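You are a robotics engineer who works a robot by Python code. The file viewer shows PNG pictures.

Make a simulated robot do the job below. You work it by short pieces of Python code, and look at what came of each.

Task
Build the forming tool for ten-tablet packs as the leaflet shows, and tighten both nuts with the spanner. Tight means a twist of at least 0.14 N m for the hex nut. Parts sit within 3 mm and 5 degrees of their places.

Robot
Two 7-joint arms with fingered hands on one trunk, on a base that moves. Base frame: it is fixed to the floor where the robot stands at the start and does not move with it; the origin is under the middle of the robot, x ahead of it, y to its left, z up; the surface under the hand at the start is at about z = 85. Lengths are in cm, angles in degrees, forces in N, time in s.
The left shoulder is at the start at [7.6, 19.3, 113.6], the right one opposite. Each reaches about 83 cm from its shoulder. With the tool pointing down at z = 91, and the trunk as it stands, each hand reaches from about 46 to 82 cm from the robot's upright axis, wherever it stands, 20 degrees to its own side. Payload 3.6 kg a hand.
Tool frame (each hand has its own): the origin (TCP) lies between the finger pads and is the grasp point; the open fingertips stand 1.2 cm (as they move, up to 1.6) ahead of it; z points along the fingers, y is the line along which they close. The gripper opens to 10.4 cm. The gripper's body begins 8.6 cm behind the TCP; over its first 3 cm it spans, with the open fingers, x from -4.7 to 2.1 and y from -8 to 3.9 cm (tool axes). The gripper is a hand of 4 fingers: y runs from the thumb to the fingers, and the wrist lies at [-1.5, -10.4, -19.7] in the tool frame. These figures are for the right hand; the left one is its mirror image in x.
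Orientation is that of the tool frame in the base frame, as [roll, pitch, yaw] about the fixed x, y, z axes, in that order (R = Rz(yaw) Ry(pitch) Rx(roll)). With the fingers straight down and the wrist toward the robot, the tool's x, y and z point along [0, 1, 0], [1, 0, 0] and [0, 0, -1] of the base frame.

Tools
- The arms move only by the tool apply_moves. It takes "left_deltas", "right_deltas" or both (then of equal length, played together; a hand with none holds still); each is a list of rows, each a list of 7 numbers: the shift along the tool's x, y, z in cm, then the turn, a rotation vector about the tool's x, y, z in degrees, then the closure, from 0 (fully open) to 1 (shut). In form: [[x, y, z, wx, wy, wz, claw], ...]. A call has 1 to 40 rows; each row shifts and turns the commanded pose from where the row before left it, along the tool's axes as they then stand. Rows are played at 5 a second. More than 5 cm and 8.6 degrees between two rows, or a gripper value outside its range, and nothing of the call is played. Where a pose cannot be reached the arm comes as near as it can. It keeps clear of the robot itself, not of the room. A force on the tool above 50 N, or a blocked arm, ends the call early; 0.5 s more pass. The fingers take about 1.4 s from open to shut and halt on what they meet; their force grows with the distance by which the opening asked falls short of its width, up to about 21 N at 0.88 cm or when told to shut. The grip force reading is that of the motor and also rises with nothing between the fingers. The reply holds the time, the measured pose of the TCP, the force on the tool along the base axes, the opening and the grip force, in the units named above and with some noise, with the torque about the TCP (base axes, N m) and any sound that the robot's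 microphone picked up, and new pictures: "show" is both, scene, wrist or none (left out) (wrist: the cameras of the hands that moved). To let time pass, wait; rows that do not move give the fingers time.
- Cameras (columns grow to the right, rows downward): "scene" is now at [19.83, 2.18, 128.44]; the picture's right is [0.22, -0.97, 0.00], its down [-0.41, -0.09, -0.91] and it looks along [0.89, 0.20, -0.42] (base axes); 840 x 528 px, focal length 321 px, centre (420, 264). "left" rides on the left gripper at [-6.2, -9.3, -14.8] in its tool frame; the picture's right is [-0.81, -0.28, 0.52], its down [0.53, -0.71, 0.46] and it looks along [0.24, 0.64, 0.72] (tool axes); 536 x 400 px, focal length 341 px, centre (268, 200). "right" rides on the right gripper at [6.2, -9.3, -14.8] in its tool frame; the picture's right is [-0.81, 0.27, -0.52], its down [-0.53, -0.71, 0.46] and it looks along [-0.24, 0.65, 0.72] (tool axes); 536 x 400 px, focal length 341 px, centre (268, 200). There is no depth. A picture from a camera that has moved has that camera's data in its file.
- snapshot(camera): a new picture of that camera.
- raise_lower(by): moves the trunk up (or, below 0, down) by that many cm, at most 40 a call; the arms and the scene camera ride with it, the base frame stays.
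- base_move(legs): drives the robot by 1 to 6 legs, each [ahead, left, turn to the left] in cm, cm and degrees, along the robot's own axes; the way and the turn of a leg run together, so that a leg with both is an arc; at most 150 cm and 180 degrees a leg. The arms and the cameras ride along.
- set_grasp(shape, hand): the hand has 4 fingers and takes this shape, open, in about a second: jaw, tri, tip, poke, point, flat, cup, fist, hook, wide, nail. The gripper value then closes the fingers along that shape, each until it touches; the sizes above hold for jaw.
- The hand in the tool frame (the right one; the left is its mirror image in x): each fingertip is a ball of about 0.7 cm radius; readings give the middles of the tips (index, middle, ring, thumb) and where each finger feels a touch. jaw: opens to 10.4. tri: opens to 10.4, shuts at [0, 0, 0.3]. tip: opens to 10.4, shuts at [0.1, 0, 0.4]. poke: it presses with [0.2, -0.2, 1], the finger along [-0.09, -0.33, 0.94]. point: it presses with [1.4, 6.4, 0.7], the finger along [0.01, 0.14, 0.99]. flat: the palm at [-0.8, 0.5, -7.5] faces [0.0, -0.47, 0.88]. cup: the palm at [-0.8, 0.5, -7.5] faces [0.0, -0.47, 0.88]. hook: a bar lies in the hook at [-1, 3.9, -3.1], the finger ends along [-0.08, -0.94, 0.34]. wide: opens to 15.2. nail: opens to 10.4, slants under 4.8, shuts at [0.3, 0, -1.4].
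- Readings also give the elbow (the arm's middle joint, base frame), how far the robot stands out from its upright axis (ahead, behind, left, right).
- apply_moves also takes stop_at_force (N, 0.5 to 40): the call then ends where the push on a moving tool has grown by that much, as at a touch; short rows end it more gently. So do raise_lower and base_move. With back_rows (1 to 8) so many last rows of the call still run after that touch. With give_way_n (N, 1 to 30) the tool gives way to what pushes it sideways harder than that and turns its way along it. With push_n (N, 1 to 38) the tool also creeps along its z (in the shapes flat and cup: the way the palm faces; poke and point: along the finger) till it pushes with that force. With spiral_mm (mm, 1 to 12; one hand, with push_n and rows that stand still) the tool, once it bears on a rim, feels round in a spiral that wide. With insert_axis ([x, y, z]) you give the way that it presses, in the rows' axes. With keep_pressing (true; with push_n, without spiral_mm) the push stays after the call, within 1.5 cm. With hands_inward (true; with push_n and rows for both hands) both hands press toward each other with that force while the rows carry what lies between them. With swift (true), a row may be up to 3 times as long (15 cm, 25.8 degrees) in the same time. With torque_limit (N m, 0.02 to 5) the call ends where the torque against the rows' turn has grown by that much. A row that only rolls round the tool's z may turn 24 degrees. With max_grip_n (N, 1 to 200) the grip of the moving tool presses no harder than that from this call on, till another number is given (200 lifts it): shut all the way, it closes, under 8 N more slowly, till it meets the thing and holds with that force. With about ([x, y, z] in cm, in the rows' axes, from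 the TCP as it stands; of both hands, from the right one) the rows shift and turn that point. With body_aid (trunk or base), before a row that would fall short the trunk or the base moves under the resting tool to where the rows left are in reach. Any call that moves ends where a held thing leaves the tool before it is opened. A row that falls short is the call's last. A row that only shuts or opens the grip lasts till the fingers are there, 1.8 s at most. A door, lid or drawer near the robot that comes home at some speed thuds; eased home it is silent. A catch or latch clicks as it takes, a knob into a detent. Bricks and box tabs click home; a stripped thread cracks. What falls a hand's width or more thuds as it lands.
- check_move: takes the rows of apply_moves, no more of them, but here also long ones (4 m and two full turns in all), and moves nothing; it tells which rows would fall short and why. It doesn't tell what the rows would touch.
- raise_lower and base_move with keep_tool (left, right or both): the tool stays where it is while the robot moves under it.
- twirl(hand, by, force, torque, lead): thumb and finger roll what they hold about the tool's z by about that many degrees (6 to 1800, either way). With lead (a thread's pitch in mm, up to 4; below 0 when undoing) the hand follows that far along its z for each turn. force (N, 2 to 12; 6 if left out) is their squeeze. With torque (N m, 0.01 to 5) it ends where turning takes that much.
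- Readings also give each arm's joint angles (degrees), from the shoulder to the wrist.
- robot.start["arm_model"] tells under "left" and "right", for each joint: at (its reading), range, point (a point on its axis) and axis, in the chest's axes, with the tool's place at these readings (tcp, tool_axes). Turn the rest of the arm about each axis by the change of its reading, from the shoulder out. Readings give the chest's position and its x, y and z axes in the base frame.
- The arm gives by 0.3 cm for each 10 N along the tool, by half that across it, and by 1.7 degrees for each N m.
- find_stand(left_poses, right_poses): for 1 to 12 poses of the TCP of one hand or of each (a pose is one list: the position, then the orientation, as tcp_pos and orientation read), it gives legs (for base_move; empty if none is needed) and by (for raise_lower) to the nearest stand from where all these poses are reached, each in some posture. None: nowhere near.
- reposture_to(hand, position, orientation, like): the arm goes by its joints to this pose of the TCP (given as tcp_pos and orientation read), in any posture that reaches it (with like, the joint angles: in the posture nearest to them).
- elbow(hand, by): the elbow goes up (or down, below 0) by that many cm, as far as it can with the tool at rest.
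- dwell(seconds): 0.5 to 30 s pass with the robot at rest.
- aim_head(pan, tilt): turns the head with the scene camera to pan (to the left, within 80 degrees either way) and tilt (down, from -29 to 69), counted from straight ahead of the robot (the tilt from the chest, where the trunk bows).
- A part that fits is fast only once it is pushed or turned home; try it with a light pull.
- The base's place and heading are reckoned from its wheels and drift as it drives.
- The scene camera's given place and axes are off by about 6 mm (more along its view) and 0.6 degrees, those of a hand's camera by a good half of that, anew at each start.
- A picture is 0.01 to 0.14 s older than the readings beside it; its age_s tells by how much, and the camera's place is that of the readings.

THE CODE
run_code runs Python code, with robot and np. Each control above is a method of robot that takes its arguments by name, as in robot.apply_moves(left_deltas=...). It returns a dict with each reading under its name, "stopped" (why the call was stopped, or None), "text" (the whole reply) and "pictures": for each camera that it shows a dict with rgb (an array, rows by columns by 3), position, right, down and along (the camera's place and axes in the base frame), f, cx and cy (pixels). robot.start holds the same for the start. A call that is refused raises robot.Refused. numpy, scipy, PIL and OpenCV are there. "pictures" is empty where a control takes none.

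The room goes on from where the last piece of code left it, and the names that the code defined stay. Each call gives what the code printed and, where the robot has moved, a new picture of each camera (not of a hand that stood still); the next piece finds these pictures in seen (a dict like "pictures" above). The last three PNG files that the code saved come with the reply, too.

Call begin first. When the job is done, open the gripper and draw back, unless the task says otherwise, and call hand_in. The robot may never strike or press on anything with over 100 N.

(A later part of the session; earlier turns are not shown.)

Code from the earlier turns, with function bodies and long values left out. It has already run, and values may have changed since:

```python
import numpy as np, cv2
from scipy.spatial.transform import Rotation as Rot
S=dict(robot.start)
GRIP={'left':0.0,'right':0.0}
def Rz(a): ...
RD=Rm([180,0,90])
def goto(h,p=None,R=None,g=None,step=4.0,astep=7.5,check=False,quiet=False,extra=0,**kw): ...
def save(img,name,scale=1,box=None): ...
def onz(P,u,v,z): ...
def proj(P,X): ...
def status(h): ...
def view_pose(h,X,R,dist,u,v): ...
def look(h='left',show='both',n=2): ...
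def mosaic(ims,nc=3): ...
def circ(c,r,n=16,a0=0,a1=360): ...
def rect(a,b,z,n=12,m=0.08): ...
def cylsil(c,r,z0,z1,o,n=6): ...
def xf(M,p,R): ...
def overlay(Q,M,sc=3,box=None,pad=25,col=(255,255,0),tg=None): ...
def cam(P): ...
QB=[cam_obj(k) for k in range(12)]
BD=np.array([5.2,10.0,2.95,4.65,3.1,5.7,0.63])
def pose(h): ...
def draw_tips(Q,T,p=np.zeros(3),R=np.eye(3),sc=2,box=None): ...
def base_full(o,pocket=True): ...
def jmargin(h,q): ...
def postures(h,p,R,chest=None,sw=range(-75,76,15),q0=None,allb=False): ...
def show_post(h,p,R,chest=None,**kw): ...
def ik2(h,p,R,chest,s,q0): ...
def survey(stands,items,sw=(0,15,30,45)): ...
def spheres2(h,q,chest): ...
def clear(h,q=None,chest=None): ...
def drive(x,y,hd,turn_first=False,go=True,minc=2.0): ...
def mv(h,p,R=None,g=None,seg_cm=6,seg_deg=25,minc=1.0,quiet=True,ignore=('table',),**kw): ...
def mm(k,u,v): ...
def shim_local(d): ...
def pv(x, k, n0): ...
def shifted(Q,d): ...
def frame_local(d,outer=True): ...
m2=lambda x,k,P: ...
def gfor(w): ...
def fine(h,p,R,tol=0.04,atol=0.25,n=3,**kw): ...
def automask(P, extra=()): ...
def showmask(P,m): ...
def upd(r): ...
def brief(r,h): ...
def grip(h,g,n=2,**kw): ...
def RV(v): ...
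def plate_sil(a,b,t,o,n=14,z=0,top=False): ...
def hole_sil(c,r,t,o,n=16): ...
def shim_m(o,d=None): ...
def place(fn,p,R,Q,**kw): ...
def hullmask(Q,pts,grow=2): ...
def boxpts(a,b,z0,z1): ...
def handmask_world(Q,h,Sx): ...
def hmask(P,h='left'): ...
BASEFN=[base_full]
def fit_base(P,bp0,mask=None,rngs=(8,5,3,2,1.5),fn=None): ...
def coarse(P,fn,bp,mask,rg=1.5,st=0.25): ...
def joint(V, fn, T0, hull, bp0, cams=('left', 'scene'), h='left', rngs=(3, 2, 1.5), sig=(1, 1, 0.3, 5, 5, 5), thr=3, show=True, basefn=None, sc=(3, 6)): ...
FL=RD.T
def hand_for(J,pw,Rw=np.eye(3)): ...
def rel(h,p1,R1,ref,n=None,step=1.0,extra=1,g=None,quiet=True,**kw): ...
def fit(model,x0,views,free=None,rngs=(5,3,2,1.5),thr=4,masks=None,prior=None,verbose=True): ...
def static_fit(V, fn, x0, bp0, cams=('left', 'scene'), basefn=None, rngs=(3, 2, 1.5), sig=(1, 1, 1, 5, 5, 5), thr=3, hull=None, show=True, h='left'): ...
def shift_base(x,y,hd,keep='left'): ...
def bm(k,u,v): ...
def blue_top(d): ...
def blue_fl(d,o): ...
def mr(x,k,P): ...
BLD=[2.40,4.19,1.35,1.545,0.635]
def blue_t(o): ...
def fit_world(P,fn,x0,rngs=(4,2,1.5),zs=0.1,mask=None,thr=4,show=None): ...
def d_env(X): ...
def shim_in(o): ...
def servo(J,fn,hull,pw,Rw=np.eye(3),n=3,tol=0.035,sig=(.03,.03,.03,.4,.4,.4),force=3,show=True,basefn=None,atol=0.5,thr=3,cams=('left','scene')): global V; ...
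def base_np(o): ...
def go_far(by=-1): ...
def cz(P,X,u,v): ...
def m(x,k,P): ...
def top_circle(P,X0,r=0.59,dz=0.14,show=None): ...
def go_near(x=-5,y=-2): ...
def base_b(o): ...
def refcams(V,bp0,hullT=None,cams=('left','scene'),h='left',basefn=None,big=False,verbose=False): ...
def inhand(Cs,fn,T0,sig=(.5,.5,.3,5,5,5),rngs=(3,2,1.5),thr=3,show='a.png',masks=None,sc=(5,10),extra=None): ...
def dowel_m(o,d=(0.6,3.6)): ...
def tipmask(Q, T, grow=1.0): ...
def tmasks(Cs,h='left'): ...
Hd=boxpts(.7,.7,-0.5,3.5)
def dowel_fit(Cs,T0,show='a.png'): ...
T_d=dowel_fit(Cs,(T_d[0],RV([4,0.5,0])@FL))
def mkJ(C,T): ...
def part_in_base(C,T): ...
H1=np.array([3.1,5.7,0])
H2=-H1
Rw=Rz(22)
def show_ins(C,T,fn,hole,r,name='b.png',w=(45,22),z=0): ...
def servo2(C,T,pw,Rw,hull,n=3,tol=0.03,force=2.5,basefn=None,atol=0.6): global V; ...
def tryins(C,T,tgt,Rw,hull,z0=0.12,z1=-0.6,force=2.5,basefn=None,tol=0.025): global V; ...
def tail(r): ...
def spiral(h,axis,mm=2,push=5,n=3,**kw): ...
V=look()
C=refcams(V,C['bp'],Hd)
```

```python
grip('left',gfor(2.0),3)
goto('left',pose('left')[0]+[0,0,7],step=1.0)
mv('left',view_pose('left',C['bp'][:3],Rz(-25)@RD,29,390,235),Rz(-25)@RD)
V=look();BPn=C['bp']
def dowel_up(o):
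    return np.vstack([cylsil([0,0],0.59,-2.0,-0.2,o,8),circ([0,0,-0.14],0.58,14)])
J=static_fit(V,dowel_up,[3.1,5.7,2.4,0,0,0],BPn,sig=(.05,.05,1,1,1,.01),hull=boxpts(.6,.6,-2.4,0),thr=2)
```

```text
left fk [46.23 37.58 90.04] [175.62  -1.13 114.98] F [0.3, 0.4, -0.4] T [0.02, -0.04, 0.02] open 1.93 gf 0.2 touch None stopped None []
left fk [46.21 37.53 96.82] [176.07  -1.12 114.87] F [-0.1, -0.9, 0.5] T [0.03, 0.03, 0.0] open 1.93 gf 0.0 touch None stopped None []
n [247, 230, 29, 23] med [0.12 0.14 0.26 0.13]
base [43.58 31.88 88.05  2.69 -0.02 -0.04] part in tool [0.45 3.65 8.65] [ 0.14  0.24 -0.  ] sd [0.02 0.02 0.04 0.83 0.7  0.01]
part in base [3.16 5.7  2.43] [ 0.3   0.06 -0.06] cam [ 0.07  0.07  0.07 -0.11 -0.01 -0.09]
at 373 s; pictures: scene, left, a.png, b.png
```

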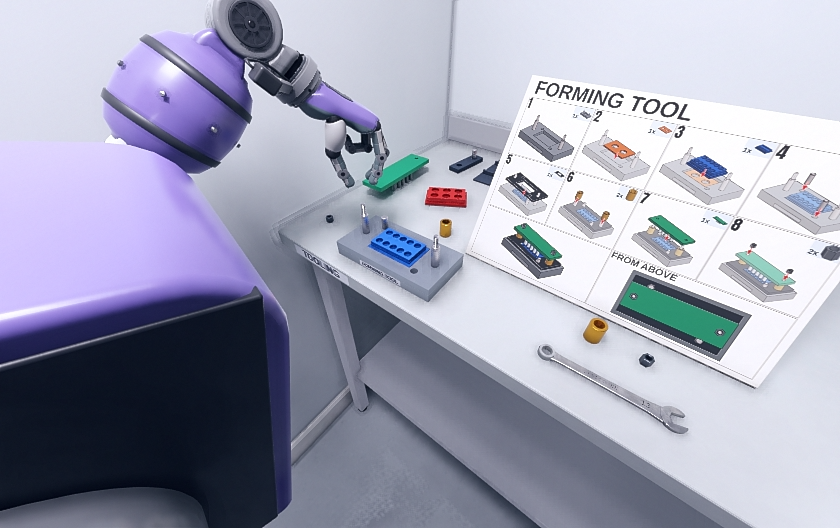

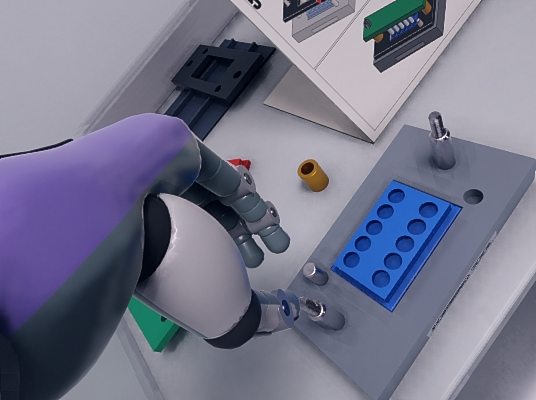

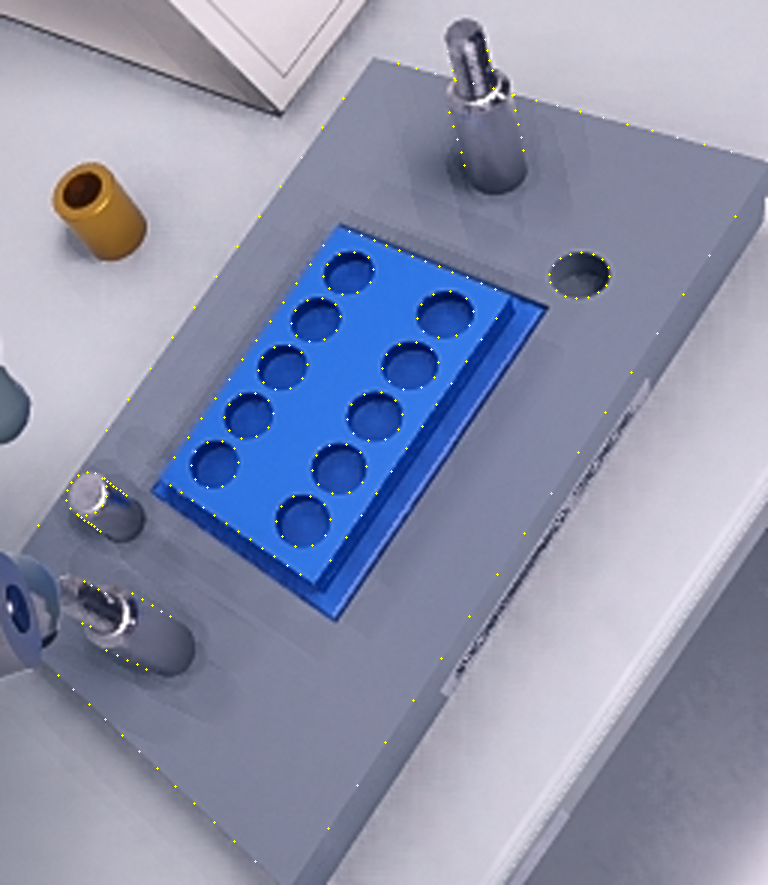

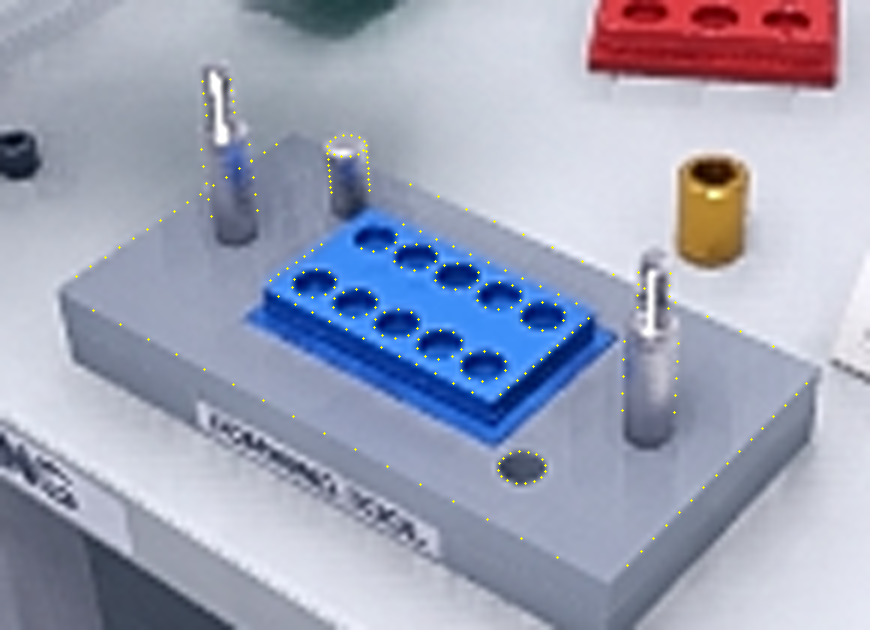

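```python
ims=[]
for k in (4,5,0):
    Q=QB[k];M=np.vstack([circ([-3.1,-5.7,-1.2],0.63,30)]);u=proj(Q,[-3.1,-5.7,-0.5]).astype(int);ims.append(overlay(Q,M,12,box=(u[0]-20,u[1]-20,u[0]+20,u[1]+20)))
save(mosaic(ims),'b.png')
go_far(-2)
Xd=np.array([87.25,42.97,88.68]);Rg=Rz(10)@RD
DV=[]
for R,p in[(Rz(-10)@RD,[85.5,45,94]),(Rg,Xd+[-2,0,4.5])]:
    if mv('left',p,R,minc=2,g=gfor(3.0)):DV.append(look(show='wrist')['left'])
status('left')
save(mosaic([draw_tips(cam(P),[Xd],sc=3,box=(200,150,450,380)) for P in DV]),'a.png')
```

```text
drive clearance {('left', 'leaf'): (7.0, 'hand3'), ('left', 'lwall'): (8.3, 'elbow')}
base [25.67, -1.96, -10.2] None []
  q [19.8, 86.3, 35.0, 94.1, 104.4, -79.6, -25.6] elbow [44.63, 45.95, 110.57] {'leaf': (11.2, 'hand4'), 'lwall': (8.2, 'elbow'), 'bwall': (13.1, 'hand3'), 'table': (15.7, 'tip')}
  q [13.4, 93.2, 18.4, 90.4, 77.6, -55.7, 26.4] elbow [46.05, 45.61, 112.76] {'leaf': (11.0, 'hand4'), 'lwall': (8.6, 'elbow'), 'bwall': (6.7, 'hand3'), 'table': (7.1, 'tip')}
at 382 s; pictures: scene, right, left, b.png
```

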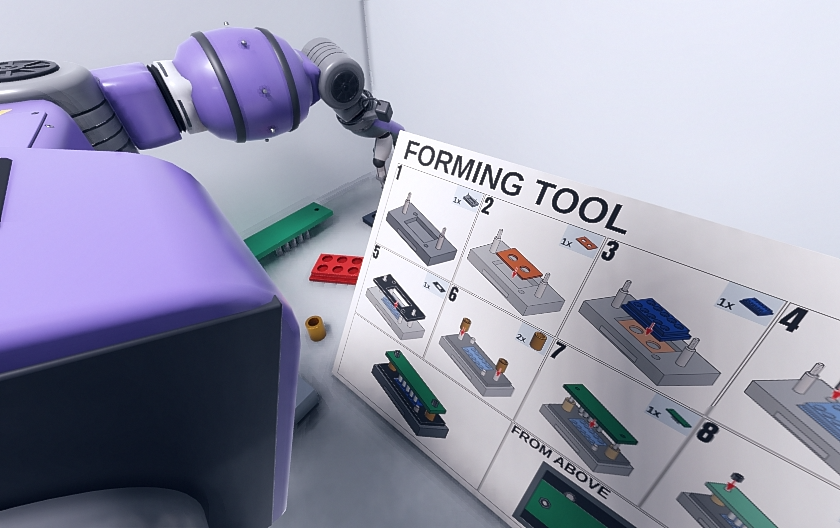

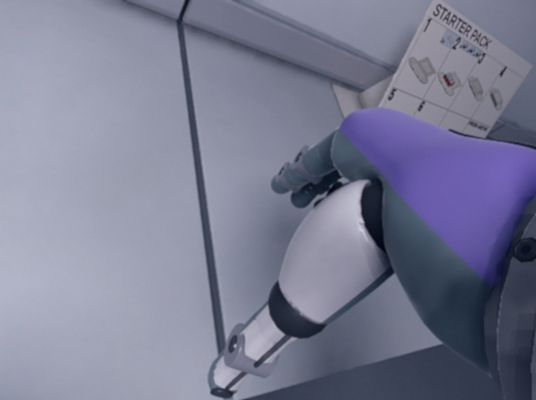

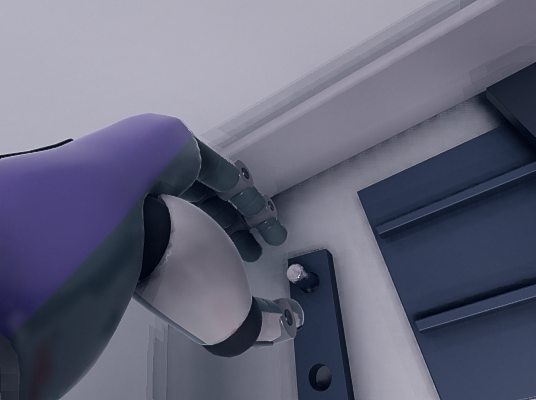

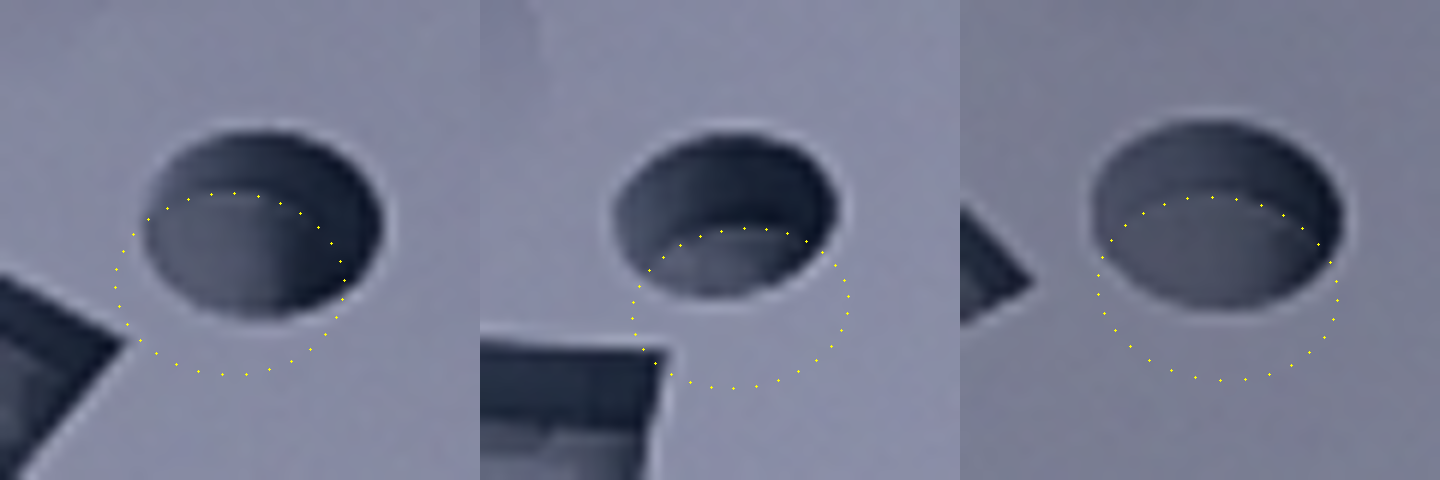

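```python
def m(x,k,P):
    Q=shifted(cam(P),pv(x,k,3));return Q,circ([x[0],x[1],x[2]-0.14],0.59,24)
X0=onz(cam(DV[1]),296,271,88.6);print(X0)
xd=fit(m,[*X0]+[0]*6,DV,masks=[automask(P) for P in DV],rngs=(4,2,1.5),prior=lambda x:0.4*np.r_[x[3:]/0.04,(x[2]-88.6)/0.05]);print(xd)
Xd=xd[:3];pg=Xd-[0,0,0.55]-Rg@[0.03,0.14,0.35]
mv('left',pg+[0,0,1.5],Rg,minc=2,stop_at_force=4);r=mv('left',pg,Rg,step=0.4,stop_at_force=3,quiet=False,extra=1)
grip('left',gfor(1.9),2);Pa=look(show='wrist')['left'];X1=top_circle(Pa,Xd,show='a.png');p,R=pose('left');print(X1,R.T@(X1-p))
```

```text
[87.04 43.34 88.6 ]
n [22, 20] med [0.11 0.15]
[87.06 43.55 88.6   0.02 -0.03  0.   -0.02  0.03 -0.  ]
left fk [86.89 43.49 88.36] [-179.73   -0.2   100.08] F [-0.5, 0.6, -0.2] T [0.03, 0.03, -0.03] open 2.77 gf 0.1 touch None stopped None []
left fk [86.92 43.48 88.44] [-179.83   -0.16  100.08] F [-0.2, 0.9, 0.2] T [0.01, -0.01, 0.02] open 1.85 gf 0.0 touch None stopped None []
n [7] med [0.31]
[87.16 43.51 88.6 ] [-0.01  0.24 -0.16]
at 387 s; pictures: scene, left, a.png
```

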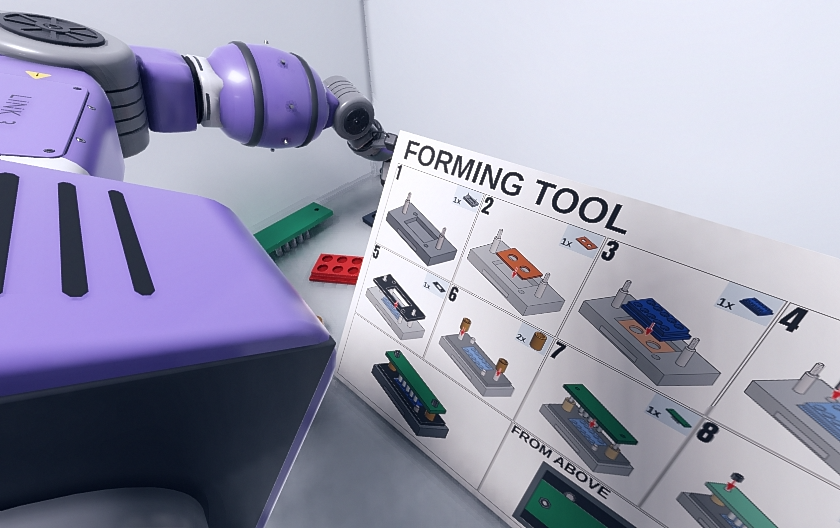

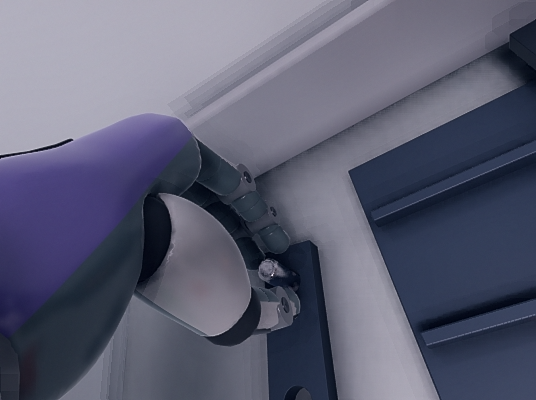

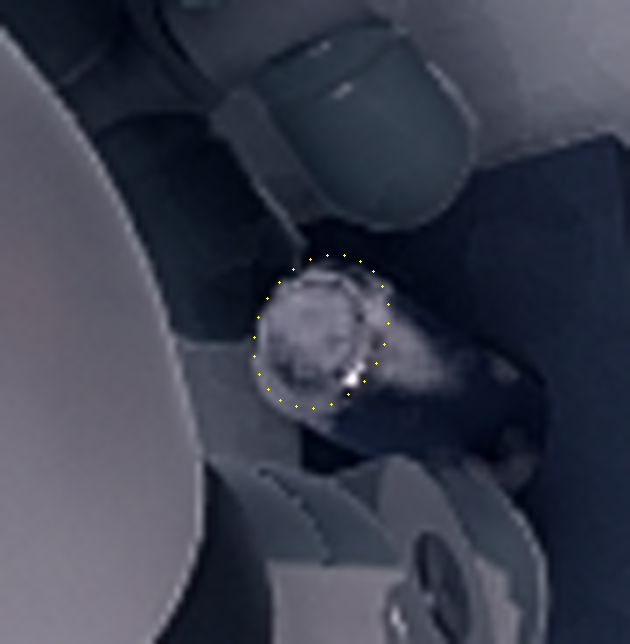

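```python
grip('left',1.0,3,max_grip_n=7)
goto('left',pose('left')[0]+[0,0,3],step=0.4,extra=2)
go_near()
IV=[]
for yaw,p in [(-35,[44,36,98.5]),(-70,[45,33,98.5]),(55,[42,33,98.5]),(25,[43,35,98.5])]:
    if mv('left',p,Rz(yaw)@RD,minc=2): IV.append(look())
def base_c(o):
    return np.vstack([rect(BD[0],BD[1],0,16),circ([-3.1,-5.7,0],BD[6]),xf(blue_top(BLD),np.array([-0.01,0.03,1.03]),np.eye(3))]+[cylsil([0,s*7.6],r,z0,z1,o,5) for s in(1,-1) for r,z0,z1 in((.7,.5,3.5),(.4,4.2,5.6))])
BASEFN[0]=base_c
Cs=[]
for i,V in enumerate(IV):
    C=refcams(V,BPn,Hd,big=(i==0),verbose=True);BPn=C['bp'];print(BPn);Cs.append(C)
T_d=inhand(Cs,lambda o:dowel_m(o,(0.57,3.6)),(np.array([0.02,0.1,3.42]),FL),masks=tmasks(Cs),sig=(.3,.3,.2,5,5,.01),thr=2,show=None)
T_d=dowel_fit(Cs,T_d);print(S.get('left_touch'))
```

```text
left fk [86.88 43.52 88.37] [-179.74   -0.21  100.09] F [0.1, 0.2, 0.2] T [0.01, 0.01, 0.0] open 0.43 gf 5.6 touch [[-0.47, 0.62, 0.4], [0.43, 0.46, 0.47], None, [-0.14, -0.43, 0.37]] stopped None []
left fk [86.89 43.54 91.35] [-179.88   -0.26  100.04] F [0.4, 0.1, 0.0] T [0.0, -0.01, 0.01] open 0.43 gf 5.7 touch [[-0.48, 0.56, 0.35], [0.4, 0.57, 0.43], None, [-0.14, -0.39, 0.29]] stopped None []
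drive clearance {('left', 'leaf'): (8.7, 'hand3'), ('left', 'lwall'): (8.5, 'elbow')}
base [-5.51, -2.28, -9.9] None []
  q [29.0, 80.3, 30.5, 99.3, 90.1, -81.9, -8.9] elbow [12.87, 45.81, 107.27] {'leaf': (15.1, 'hand3'), 'lwall': (8.4, 'elbow'), 'bwall': (44.2, 'hand3'), 'table': (14.7, 'tip')}
n [232] med [0.13]
n [232, 248] med [0.13 0.15]
[43.4  32.23 87.85  3.  ]
n [211, 248] med [0.14 0.15]
[43.37 32.14 87.88  2.97]
n [183, 251] med [0.14 0.16]
[43.47 32.11 87.97  2.78]
n [211, 256] med [0.21 0.13]
[43.45 32.13 87.97  3.  ]
n [18, 14, 18, 15, 16, 22, 9, 11] med [0.16 0.18 0.15 0.42 0.28 0.16 0.82 0.55]
in hand [-0.15  0.03  3.32] rot [ 3.79 -2.5   0.  ] extra [] sd [0.01 0.01 0.02 0.51 0.3  0.01]
n [20, 15, 22, 14, 15, 21, 11, 11] med [0.18 0.21 0.18 0.43 0.21 0.13 0.4  0.53]
in hand [-0.14  0.03  3.34] rot [0.02 0.86 0.  ] extra [] sd [0.01 0.01 0.02 0.25 0.35 0.01]
axis [ 0.03  0.07 -1.  ] tilt 4.15466673908373 centre at z=0.4 [-0.06  0.22  0.41]
[[-0.62, 0.49, 0.35], [0.38, 0.49, 0.46], None, [-0.14, -0.38, 0.28]]
at 410 s; pictures: scene, right, left, a.png
```

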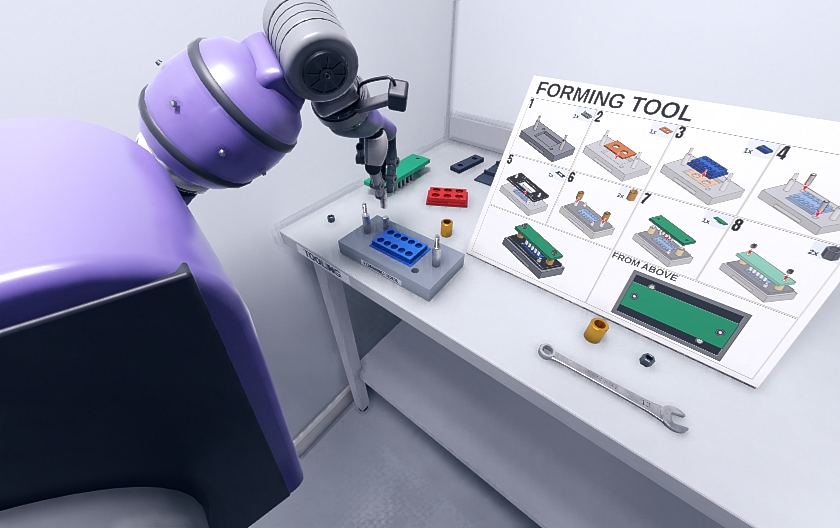

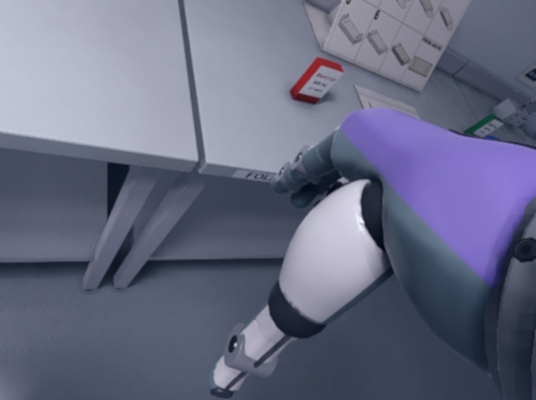

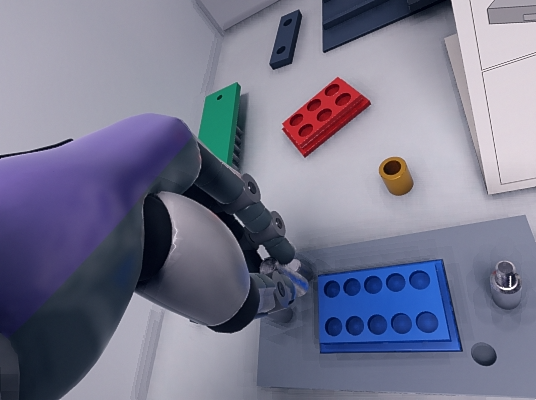

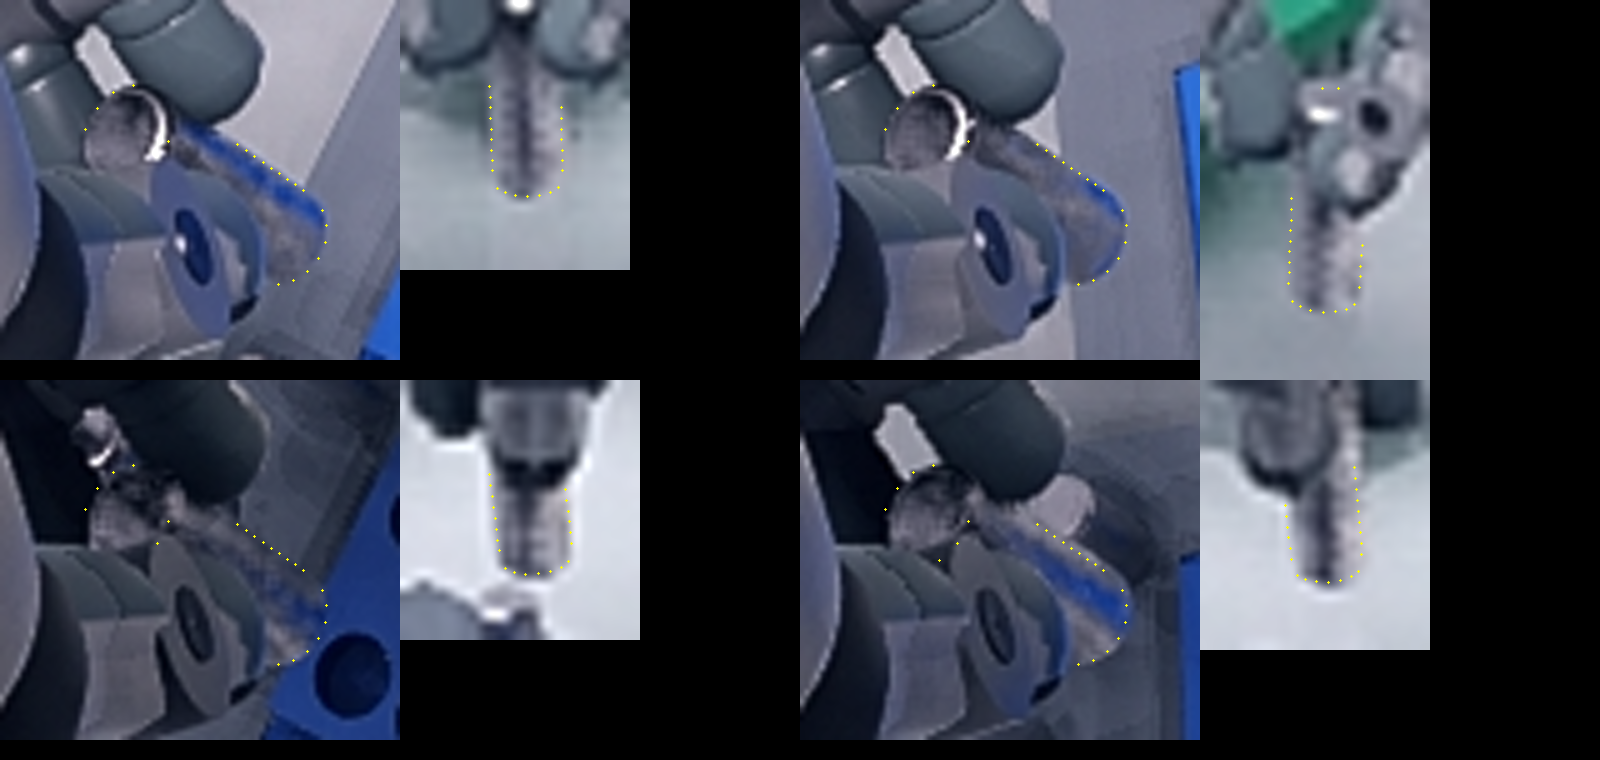

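```python
J=mkJ(Cs[-1],T_d);Rw=Rz(26)
mv('left',*hand_for(J,H2+[0,0,7],Rw),minc=2);mv('left',*hand_for(J,H2+[0,0,3],Rw),minc=2,stop_at_force=3);r=mv('left',*hand_for(J,H2+[0,0,1.0],Rw),minc=2,stop_at_force=3,quiet=False);status('left')
V=look();C=refcams(V,BPn,Hd,verbose=True);print(C['bp'],part_in_base(C,T_d)[0]-H2)
show_ins(C,T_d,lambda o:dowel_m(o,(0.57,3.6)),H2,0.63)
```

```text
left fk [40.42 26.22 92.39] [176.23  -1.52 118.77] F [0.6, 0.6, -0.9] T [0.04, -0.01, 0.02] open 0.25 gf 4.7 touch [[-0.63, 0.56, 0.33], [0.36, 0.5, 0.44], None, [-0.1, -0.41, 0.31]] stopped None []
  q [18.9, 91.9, 12.5, 142.3, 50.0, -90.7, 91.2] elbow [13.56, 45.64, 112.28] {'leaf': (12.4, 'tip'), 'lwall': (8.4, 'elbow'), 'bwall': (52.4, 'hand3'), 'table': (6.2, 'tip')}
n [55, 94] med [0.15 0.06]
[43.46 32.19 87.95  3.  ] [-0.03 -0.05  1.06]
at 415 s; pictures: scene, left, b.png
```

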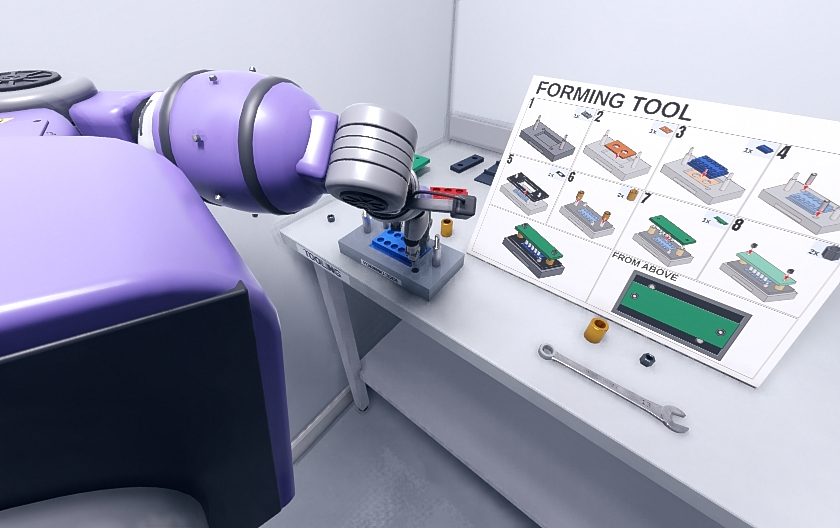

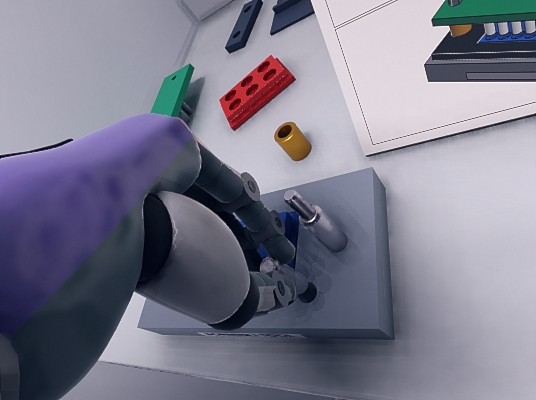

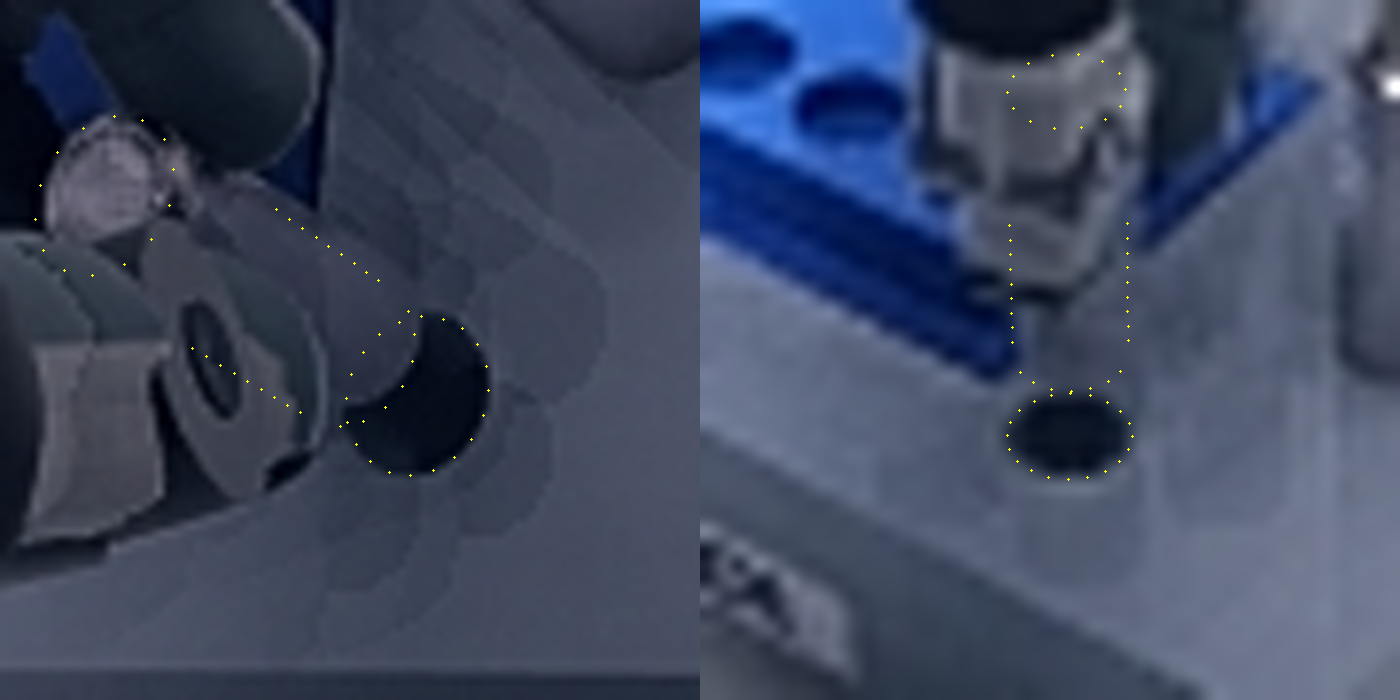

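```python
C=tryins(C,T_d,H2+[-0.02,-0.02,0],Rw,Hd,z0=0.2,z1=-0.7,tol=0.03)
grip('left',1.0,2,max_grip_n=9)
r=spiral('left',-T_d[1][:,2],mm=2,push=5)
V=look();C=refcams(V,C['bp'],Hd);print('->',part_in_base(C,T_d)[0]-H2,S.get('left_touch'));show_ins(C,T_d,lambda o:dowel_m(o,(0.57,3.6)),H2,0.63,z=1.5)
```

```text
err [ 0.06  0.05 -0.02] [ 0.13 -0.34  0.3 ] base [43.48 32.18 88.    3.05]
err [ 0.05  0.03 -0.05] [-0.21  0.09 -0.23] base [43.45 32.12 88.    3.  ]
err [-0.08 -0.    0.07] [ 0.09  0.42 -0.25] base [43.45 32.13 87.93  3.1 ]
left fk [40.36 26.16 90.53] [175.88  -1.5  119.27] F [-0.5, 0.5, 0.5] T [0.02, -0.01, -0.01] open 0.31 gf 4.9 touch [[-0.6, 0.55, 0.4], [0.36, 0.54, 0.44], None, [-0.14, -0.33, 0.36]] stopped None []
-> [-0.02  0.01 -0.75]
left fk [40.35 26.19 90.54] [175.87  -1.58 119.33] F [0.1, -0.4, -0.1] T [-0.02, -0.01, 0.02] open 0.18 gf 6.4 touch [[-0.59, 0.73, 0.37], [0.42, 0.5, 0.46], None, [-0.12, -0.3, 0.31]] stopped None []
left fk [40.4  26.18 90.01] [175.77  -1.59 119.46] F [-0.1, 1.4, 1.3] T [0.0, -0.02, -0.02] open 0.07 gf 9.1 touch [[-0.64, 0.59, 0.44], [0.47, 0.43, 0.42], None, [-0.05, -0.35, 0.33]] stopped None []
['the left tool went since the first touch: [0.03, -0.06, -0.06]']
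-> [ 0.02 -0.07 -1.25] [[-0.59, 0.61, 0.38], [0.41, 0.32, 0.38], None, [-0.15, -0.35, 0.36]]
at 441 s; pictures: scene, left, b.png
```

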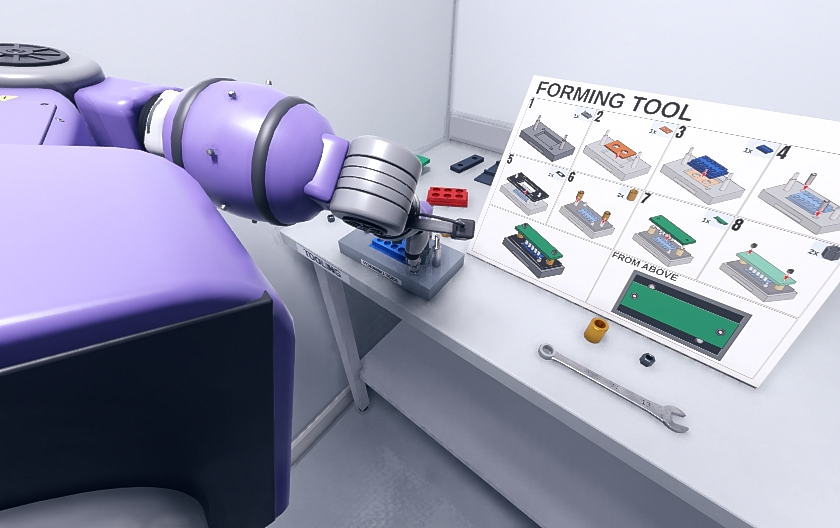

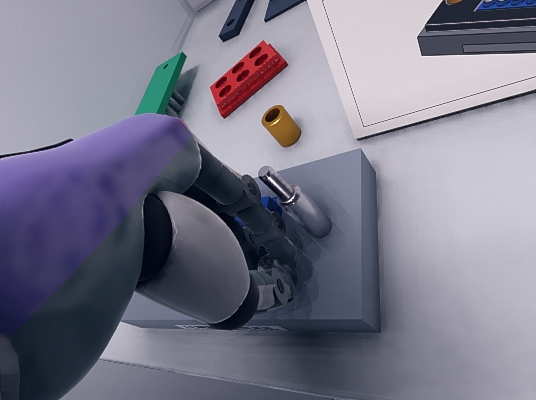

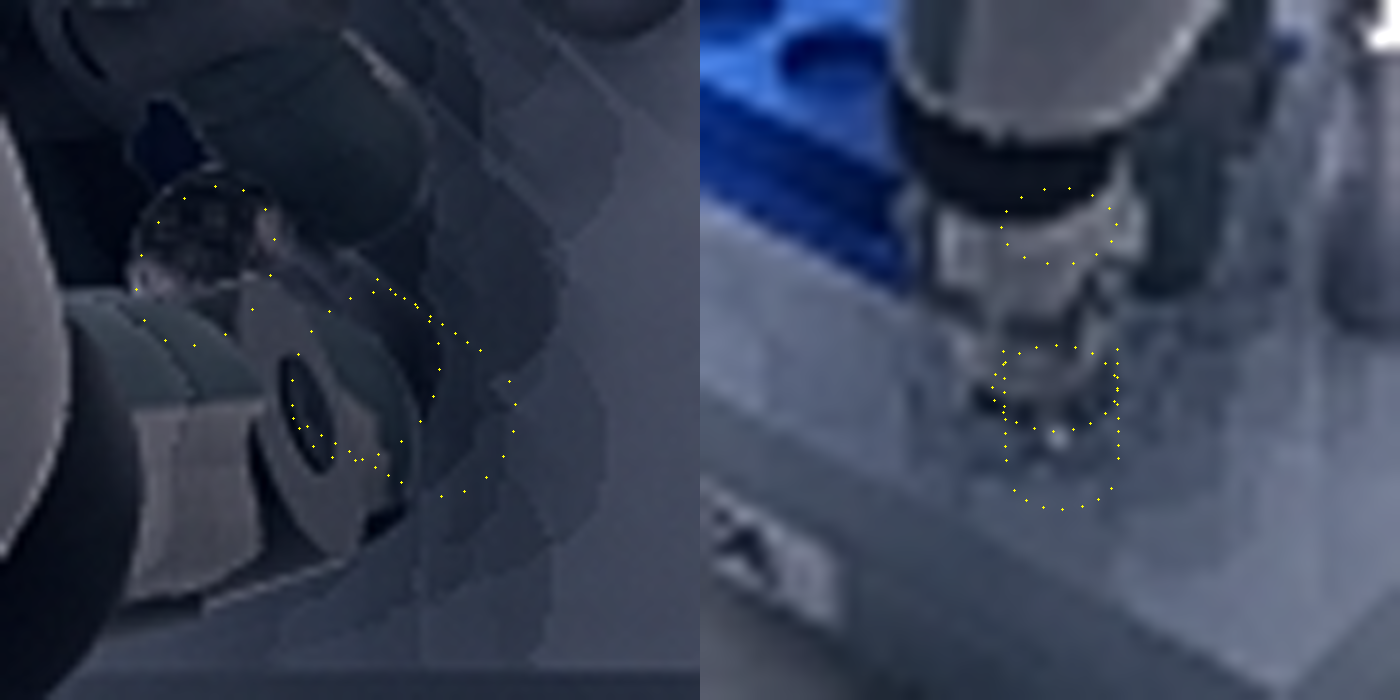

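```python
grip('left',gfor(1.3),3)
goto('left',pose('left')[0]+[0,0,7.5],step=1.0)
BPn=C['bp']
mv('left',view_pose('left',BPn[:3],Rz(-25)@RD,30,400,235),Rz(-25)@RD)
def base_d(o):
    return np.vstack([rect(BD[0],BD[1],0,16),xf(blue_top(BLD),np.array([-0.01,0.03,1.03]),np.eye(3))]+[cylsil([0,s*7.6],r,z0,z1,o,5) for s in(1,-1) for r,z0,z1 in((.7,.5,3.5),(.4,4.2,5.6))])
BASEFN[0]=base_d
V=look()
J=static_fit(V,dowel_up,[3.1,5.7,2.4,0,0,0],BPn,sig=(.05,.05,1,1,1,.01),hull=boxpts(.6,.6,-2.4,0),thr=2,show=False)
J=static_fit(V,dowel_up,[-3.1,-5.7,2.4,0,0,0],BPn,sig=(.05,.05,1,1,1,.01),hull=boxpts(.6,.6,-2.4,0),thr=2)
Jt=static_fit(V,blue_t,[0,0,1.03,0,0,0],BPn,basefn=lambda o:base_full(o,False)[:64],show=False)
```

```text
left fk [40.41 26.13 89.91] [175.86  -1.57 119.32] F [0.1, 0.3, -0.3] T [-0.01, 0.0, -0.02] open 1.19 gf 0.1 touch None stopped None []
left fk [40.44 26.15 97.4 ] [175.86  -1.55 119.34] F [0.9, -0.8, 0.4] T [-0.01, 0.01, 0.0] open 1.19 gf 0.0 touch None stopped None []
n [236, 220, 23, 23] med [0.14 0.13 0.3  0.24]
base [43.37 32.09 87.95  2.97 -0.11 -0.01] part in tool [-0.16  3.84  9.68] [-0.15 -0.49  0.  ] sd [0.02 0.02 0.04 0.84 0.7  0.01]
part in base [3.17 5.72 2.41] [-0.39  0.1   0.09] cam [-0.09  0.02 -0.04 -0.11  0.07  0.05]
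n [238, 222, 24, 29] med [0.14 0.14 0.47 0.15]
base [43.36 32.09 87.95  2.98 -0.11  0.  ] part in tool [-13.14   3.62   9.65] [ 0.49 -0.66  0.  ] sd [0.01 0.02 0.03 0.77 0.62 0.01]
part in base [-3.04 -5.67  2.45] [-0.25  0.74  0.08] cam [-0.09  0.02 -0.04 -0.08  0.07  0.1 ]
n [54, 61, 148, 142] med [0.04 0.06 0.1  0.22]
base [43.35 32.08 87.96  3.06 -0.02 -0.  ] part in tool [-6.67  3.67 11.07] [-0.2   0.14  0.03] sd [0.   0.01 0.02 0.23 0.21 0.11]
part in base [0.01 0.05 1.02] [ 0.04 -0.24 -0.03] cam [-0.13 -0.01 -0.01 -0.11  0.02  0.04]
at 448 s; pictures: scene, left, a.png, b.png
```

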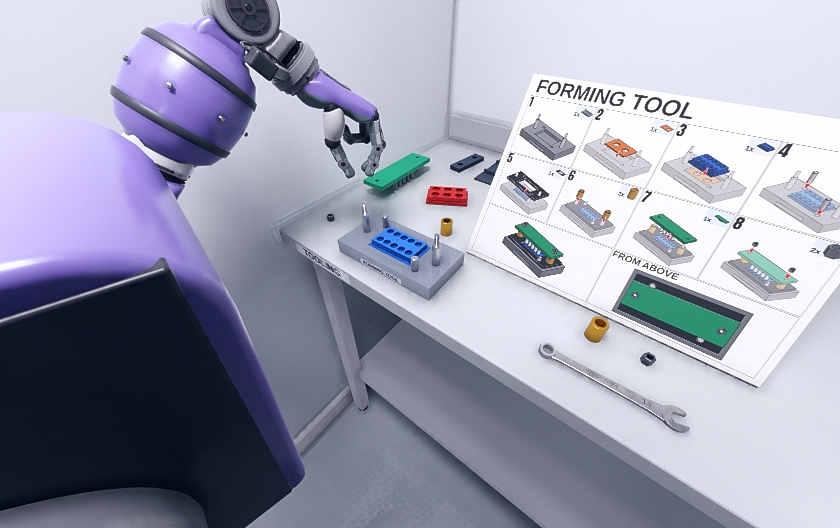

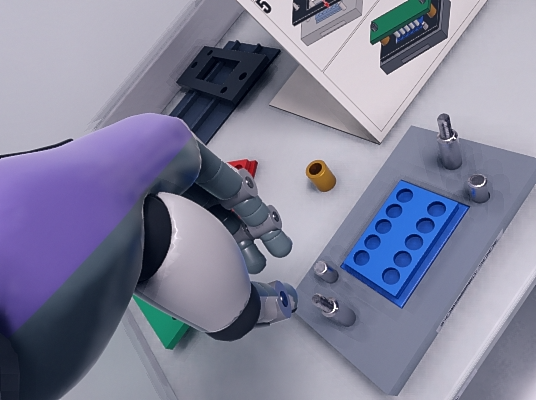

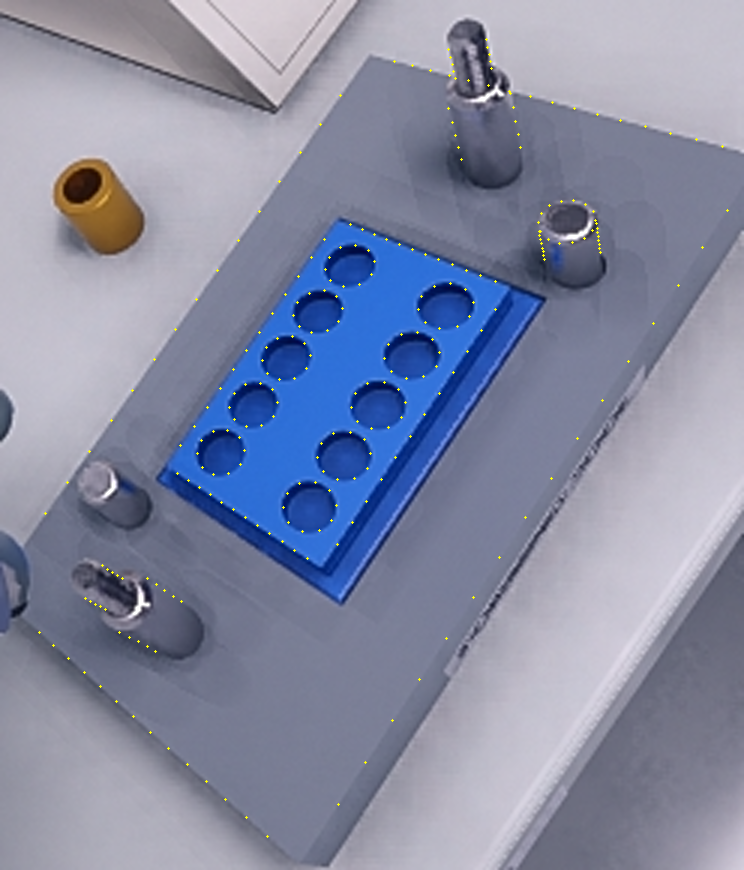

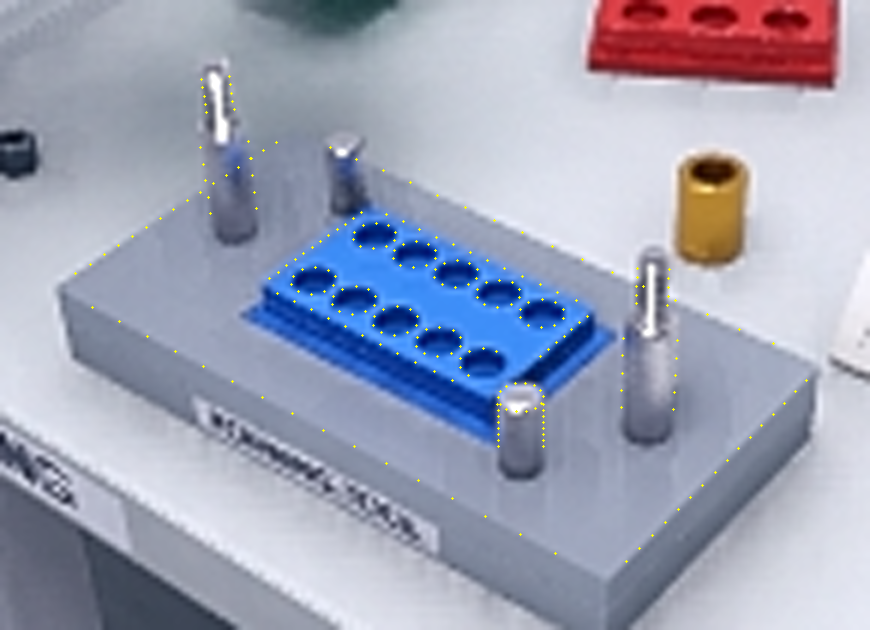

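```python
BPn=J['bp']
go_far(1)
Rf=Rz(-86)@RD
mv('left',[83,30,99],Rz(-70)@RD,minc=2,g=0.0);status('left')
FV=[look(show='wrist')['left']]
if mv('left',[86.3,25,96],Rf,minc=2): FV.append(look(show='wrist')['left'])
status('left')
FRD=[4.39,9.18,2.48,4.26,0.74,0.64]
def frame_t(o): return frame_local(FRD)
b=coarse(FV[0],frame_t,[86.2,22.5,87.4,-86.5],automask(FV[0]),rg=2.0,st=0.2);print(b)
xf0=fit_world(FV[0],frame_t,b,rngs=(6,4,2,1.5),thr=2);xf1=fit_world(FV[1],frame_t,xf0,thr=2,show='a.png')
```

```text
drive clearance {('left', 'leaf'): (8.6, 'hand3'), ('left', 'lwall'): (5.1, 'elbow')}
base [25.17, 0.96, -10.4] None []
  q [33.9, 87.2, 20.8, 93.3, 105.0, -79.3, -25.8] elbow [44.36, 49.09, 110.5] {'leaf': (13.9, 'hand4'), 'lwall': (5.1, 'elbow'), 'bwall': (13.1, 'hand3'), 'table': (15.6, 'tip')}
  q [-6.0, 115.4, 29.8, 79.5, 145.7, -65.5, -67.0] elbow [52.04, 43.97, 121.17] {'leaf': (11.8, 'hand4'), 'lwall': (10.2, 'elbow'), 'bwall': (9.0, 'hand3'), 'table': (12.9, 'tip')}
  q [-30.9, 124.6, 50.5, 65.2, 147.8, -73.4, -81.4] elbow [58.59, 39.57, 118.74] {'leaf': (9.3, 'fore'), 'lwall': (14.6, 'elbow'), 'bwall': (4.8, 'wrist'), 'table': (9.9, 'tip')}
[ 86.2  23.3  87.4 -86.5]
n [135] med [0.13]
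fit [ 86.19  23.35  87.4  -86.55]
n [108] med [0.13]
fit [ 85.96  23.27  87.5  -86.52]
at 457 s; pictures: scene, right, left, a.png
```

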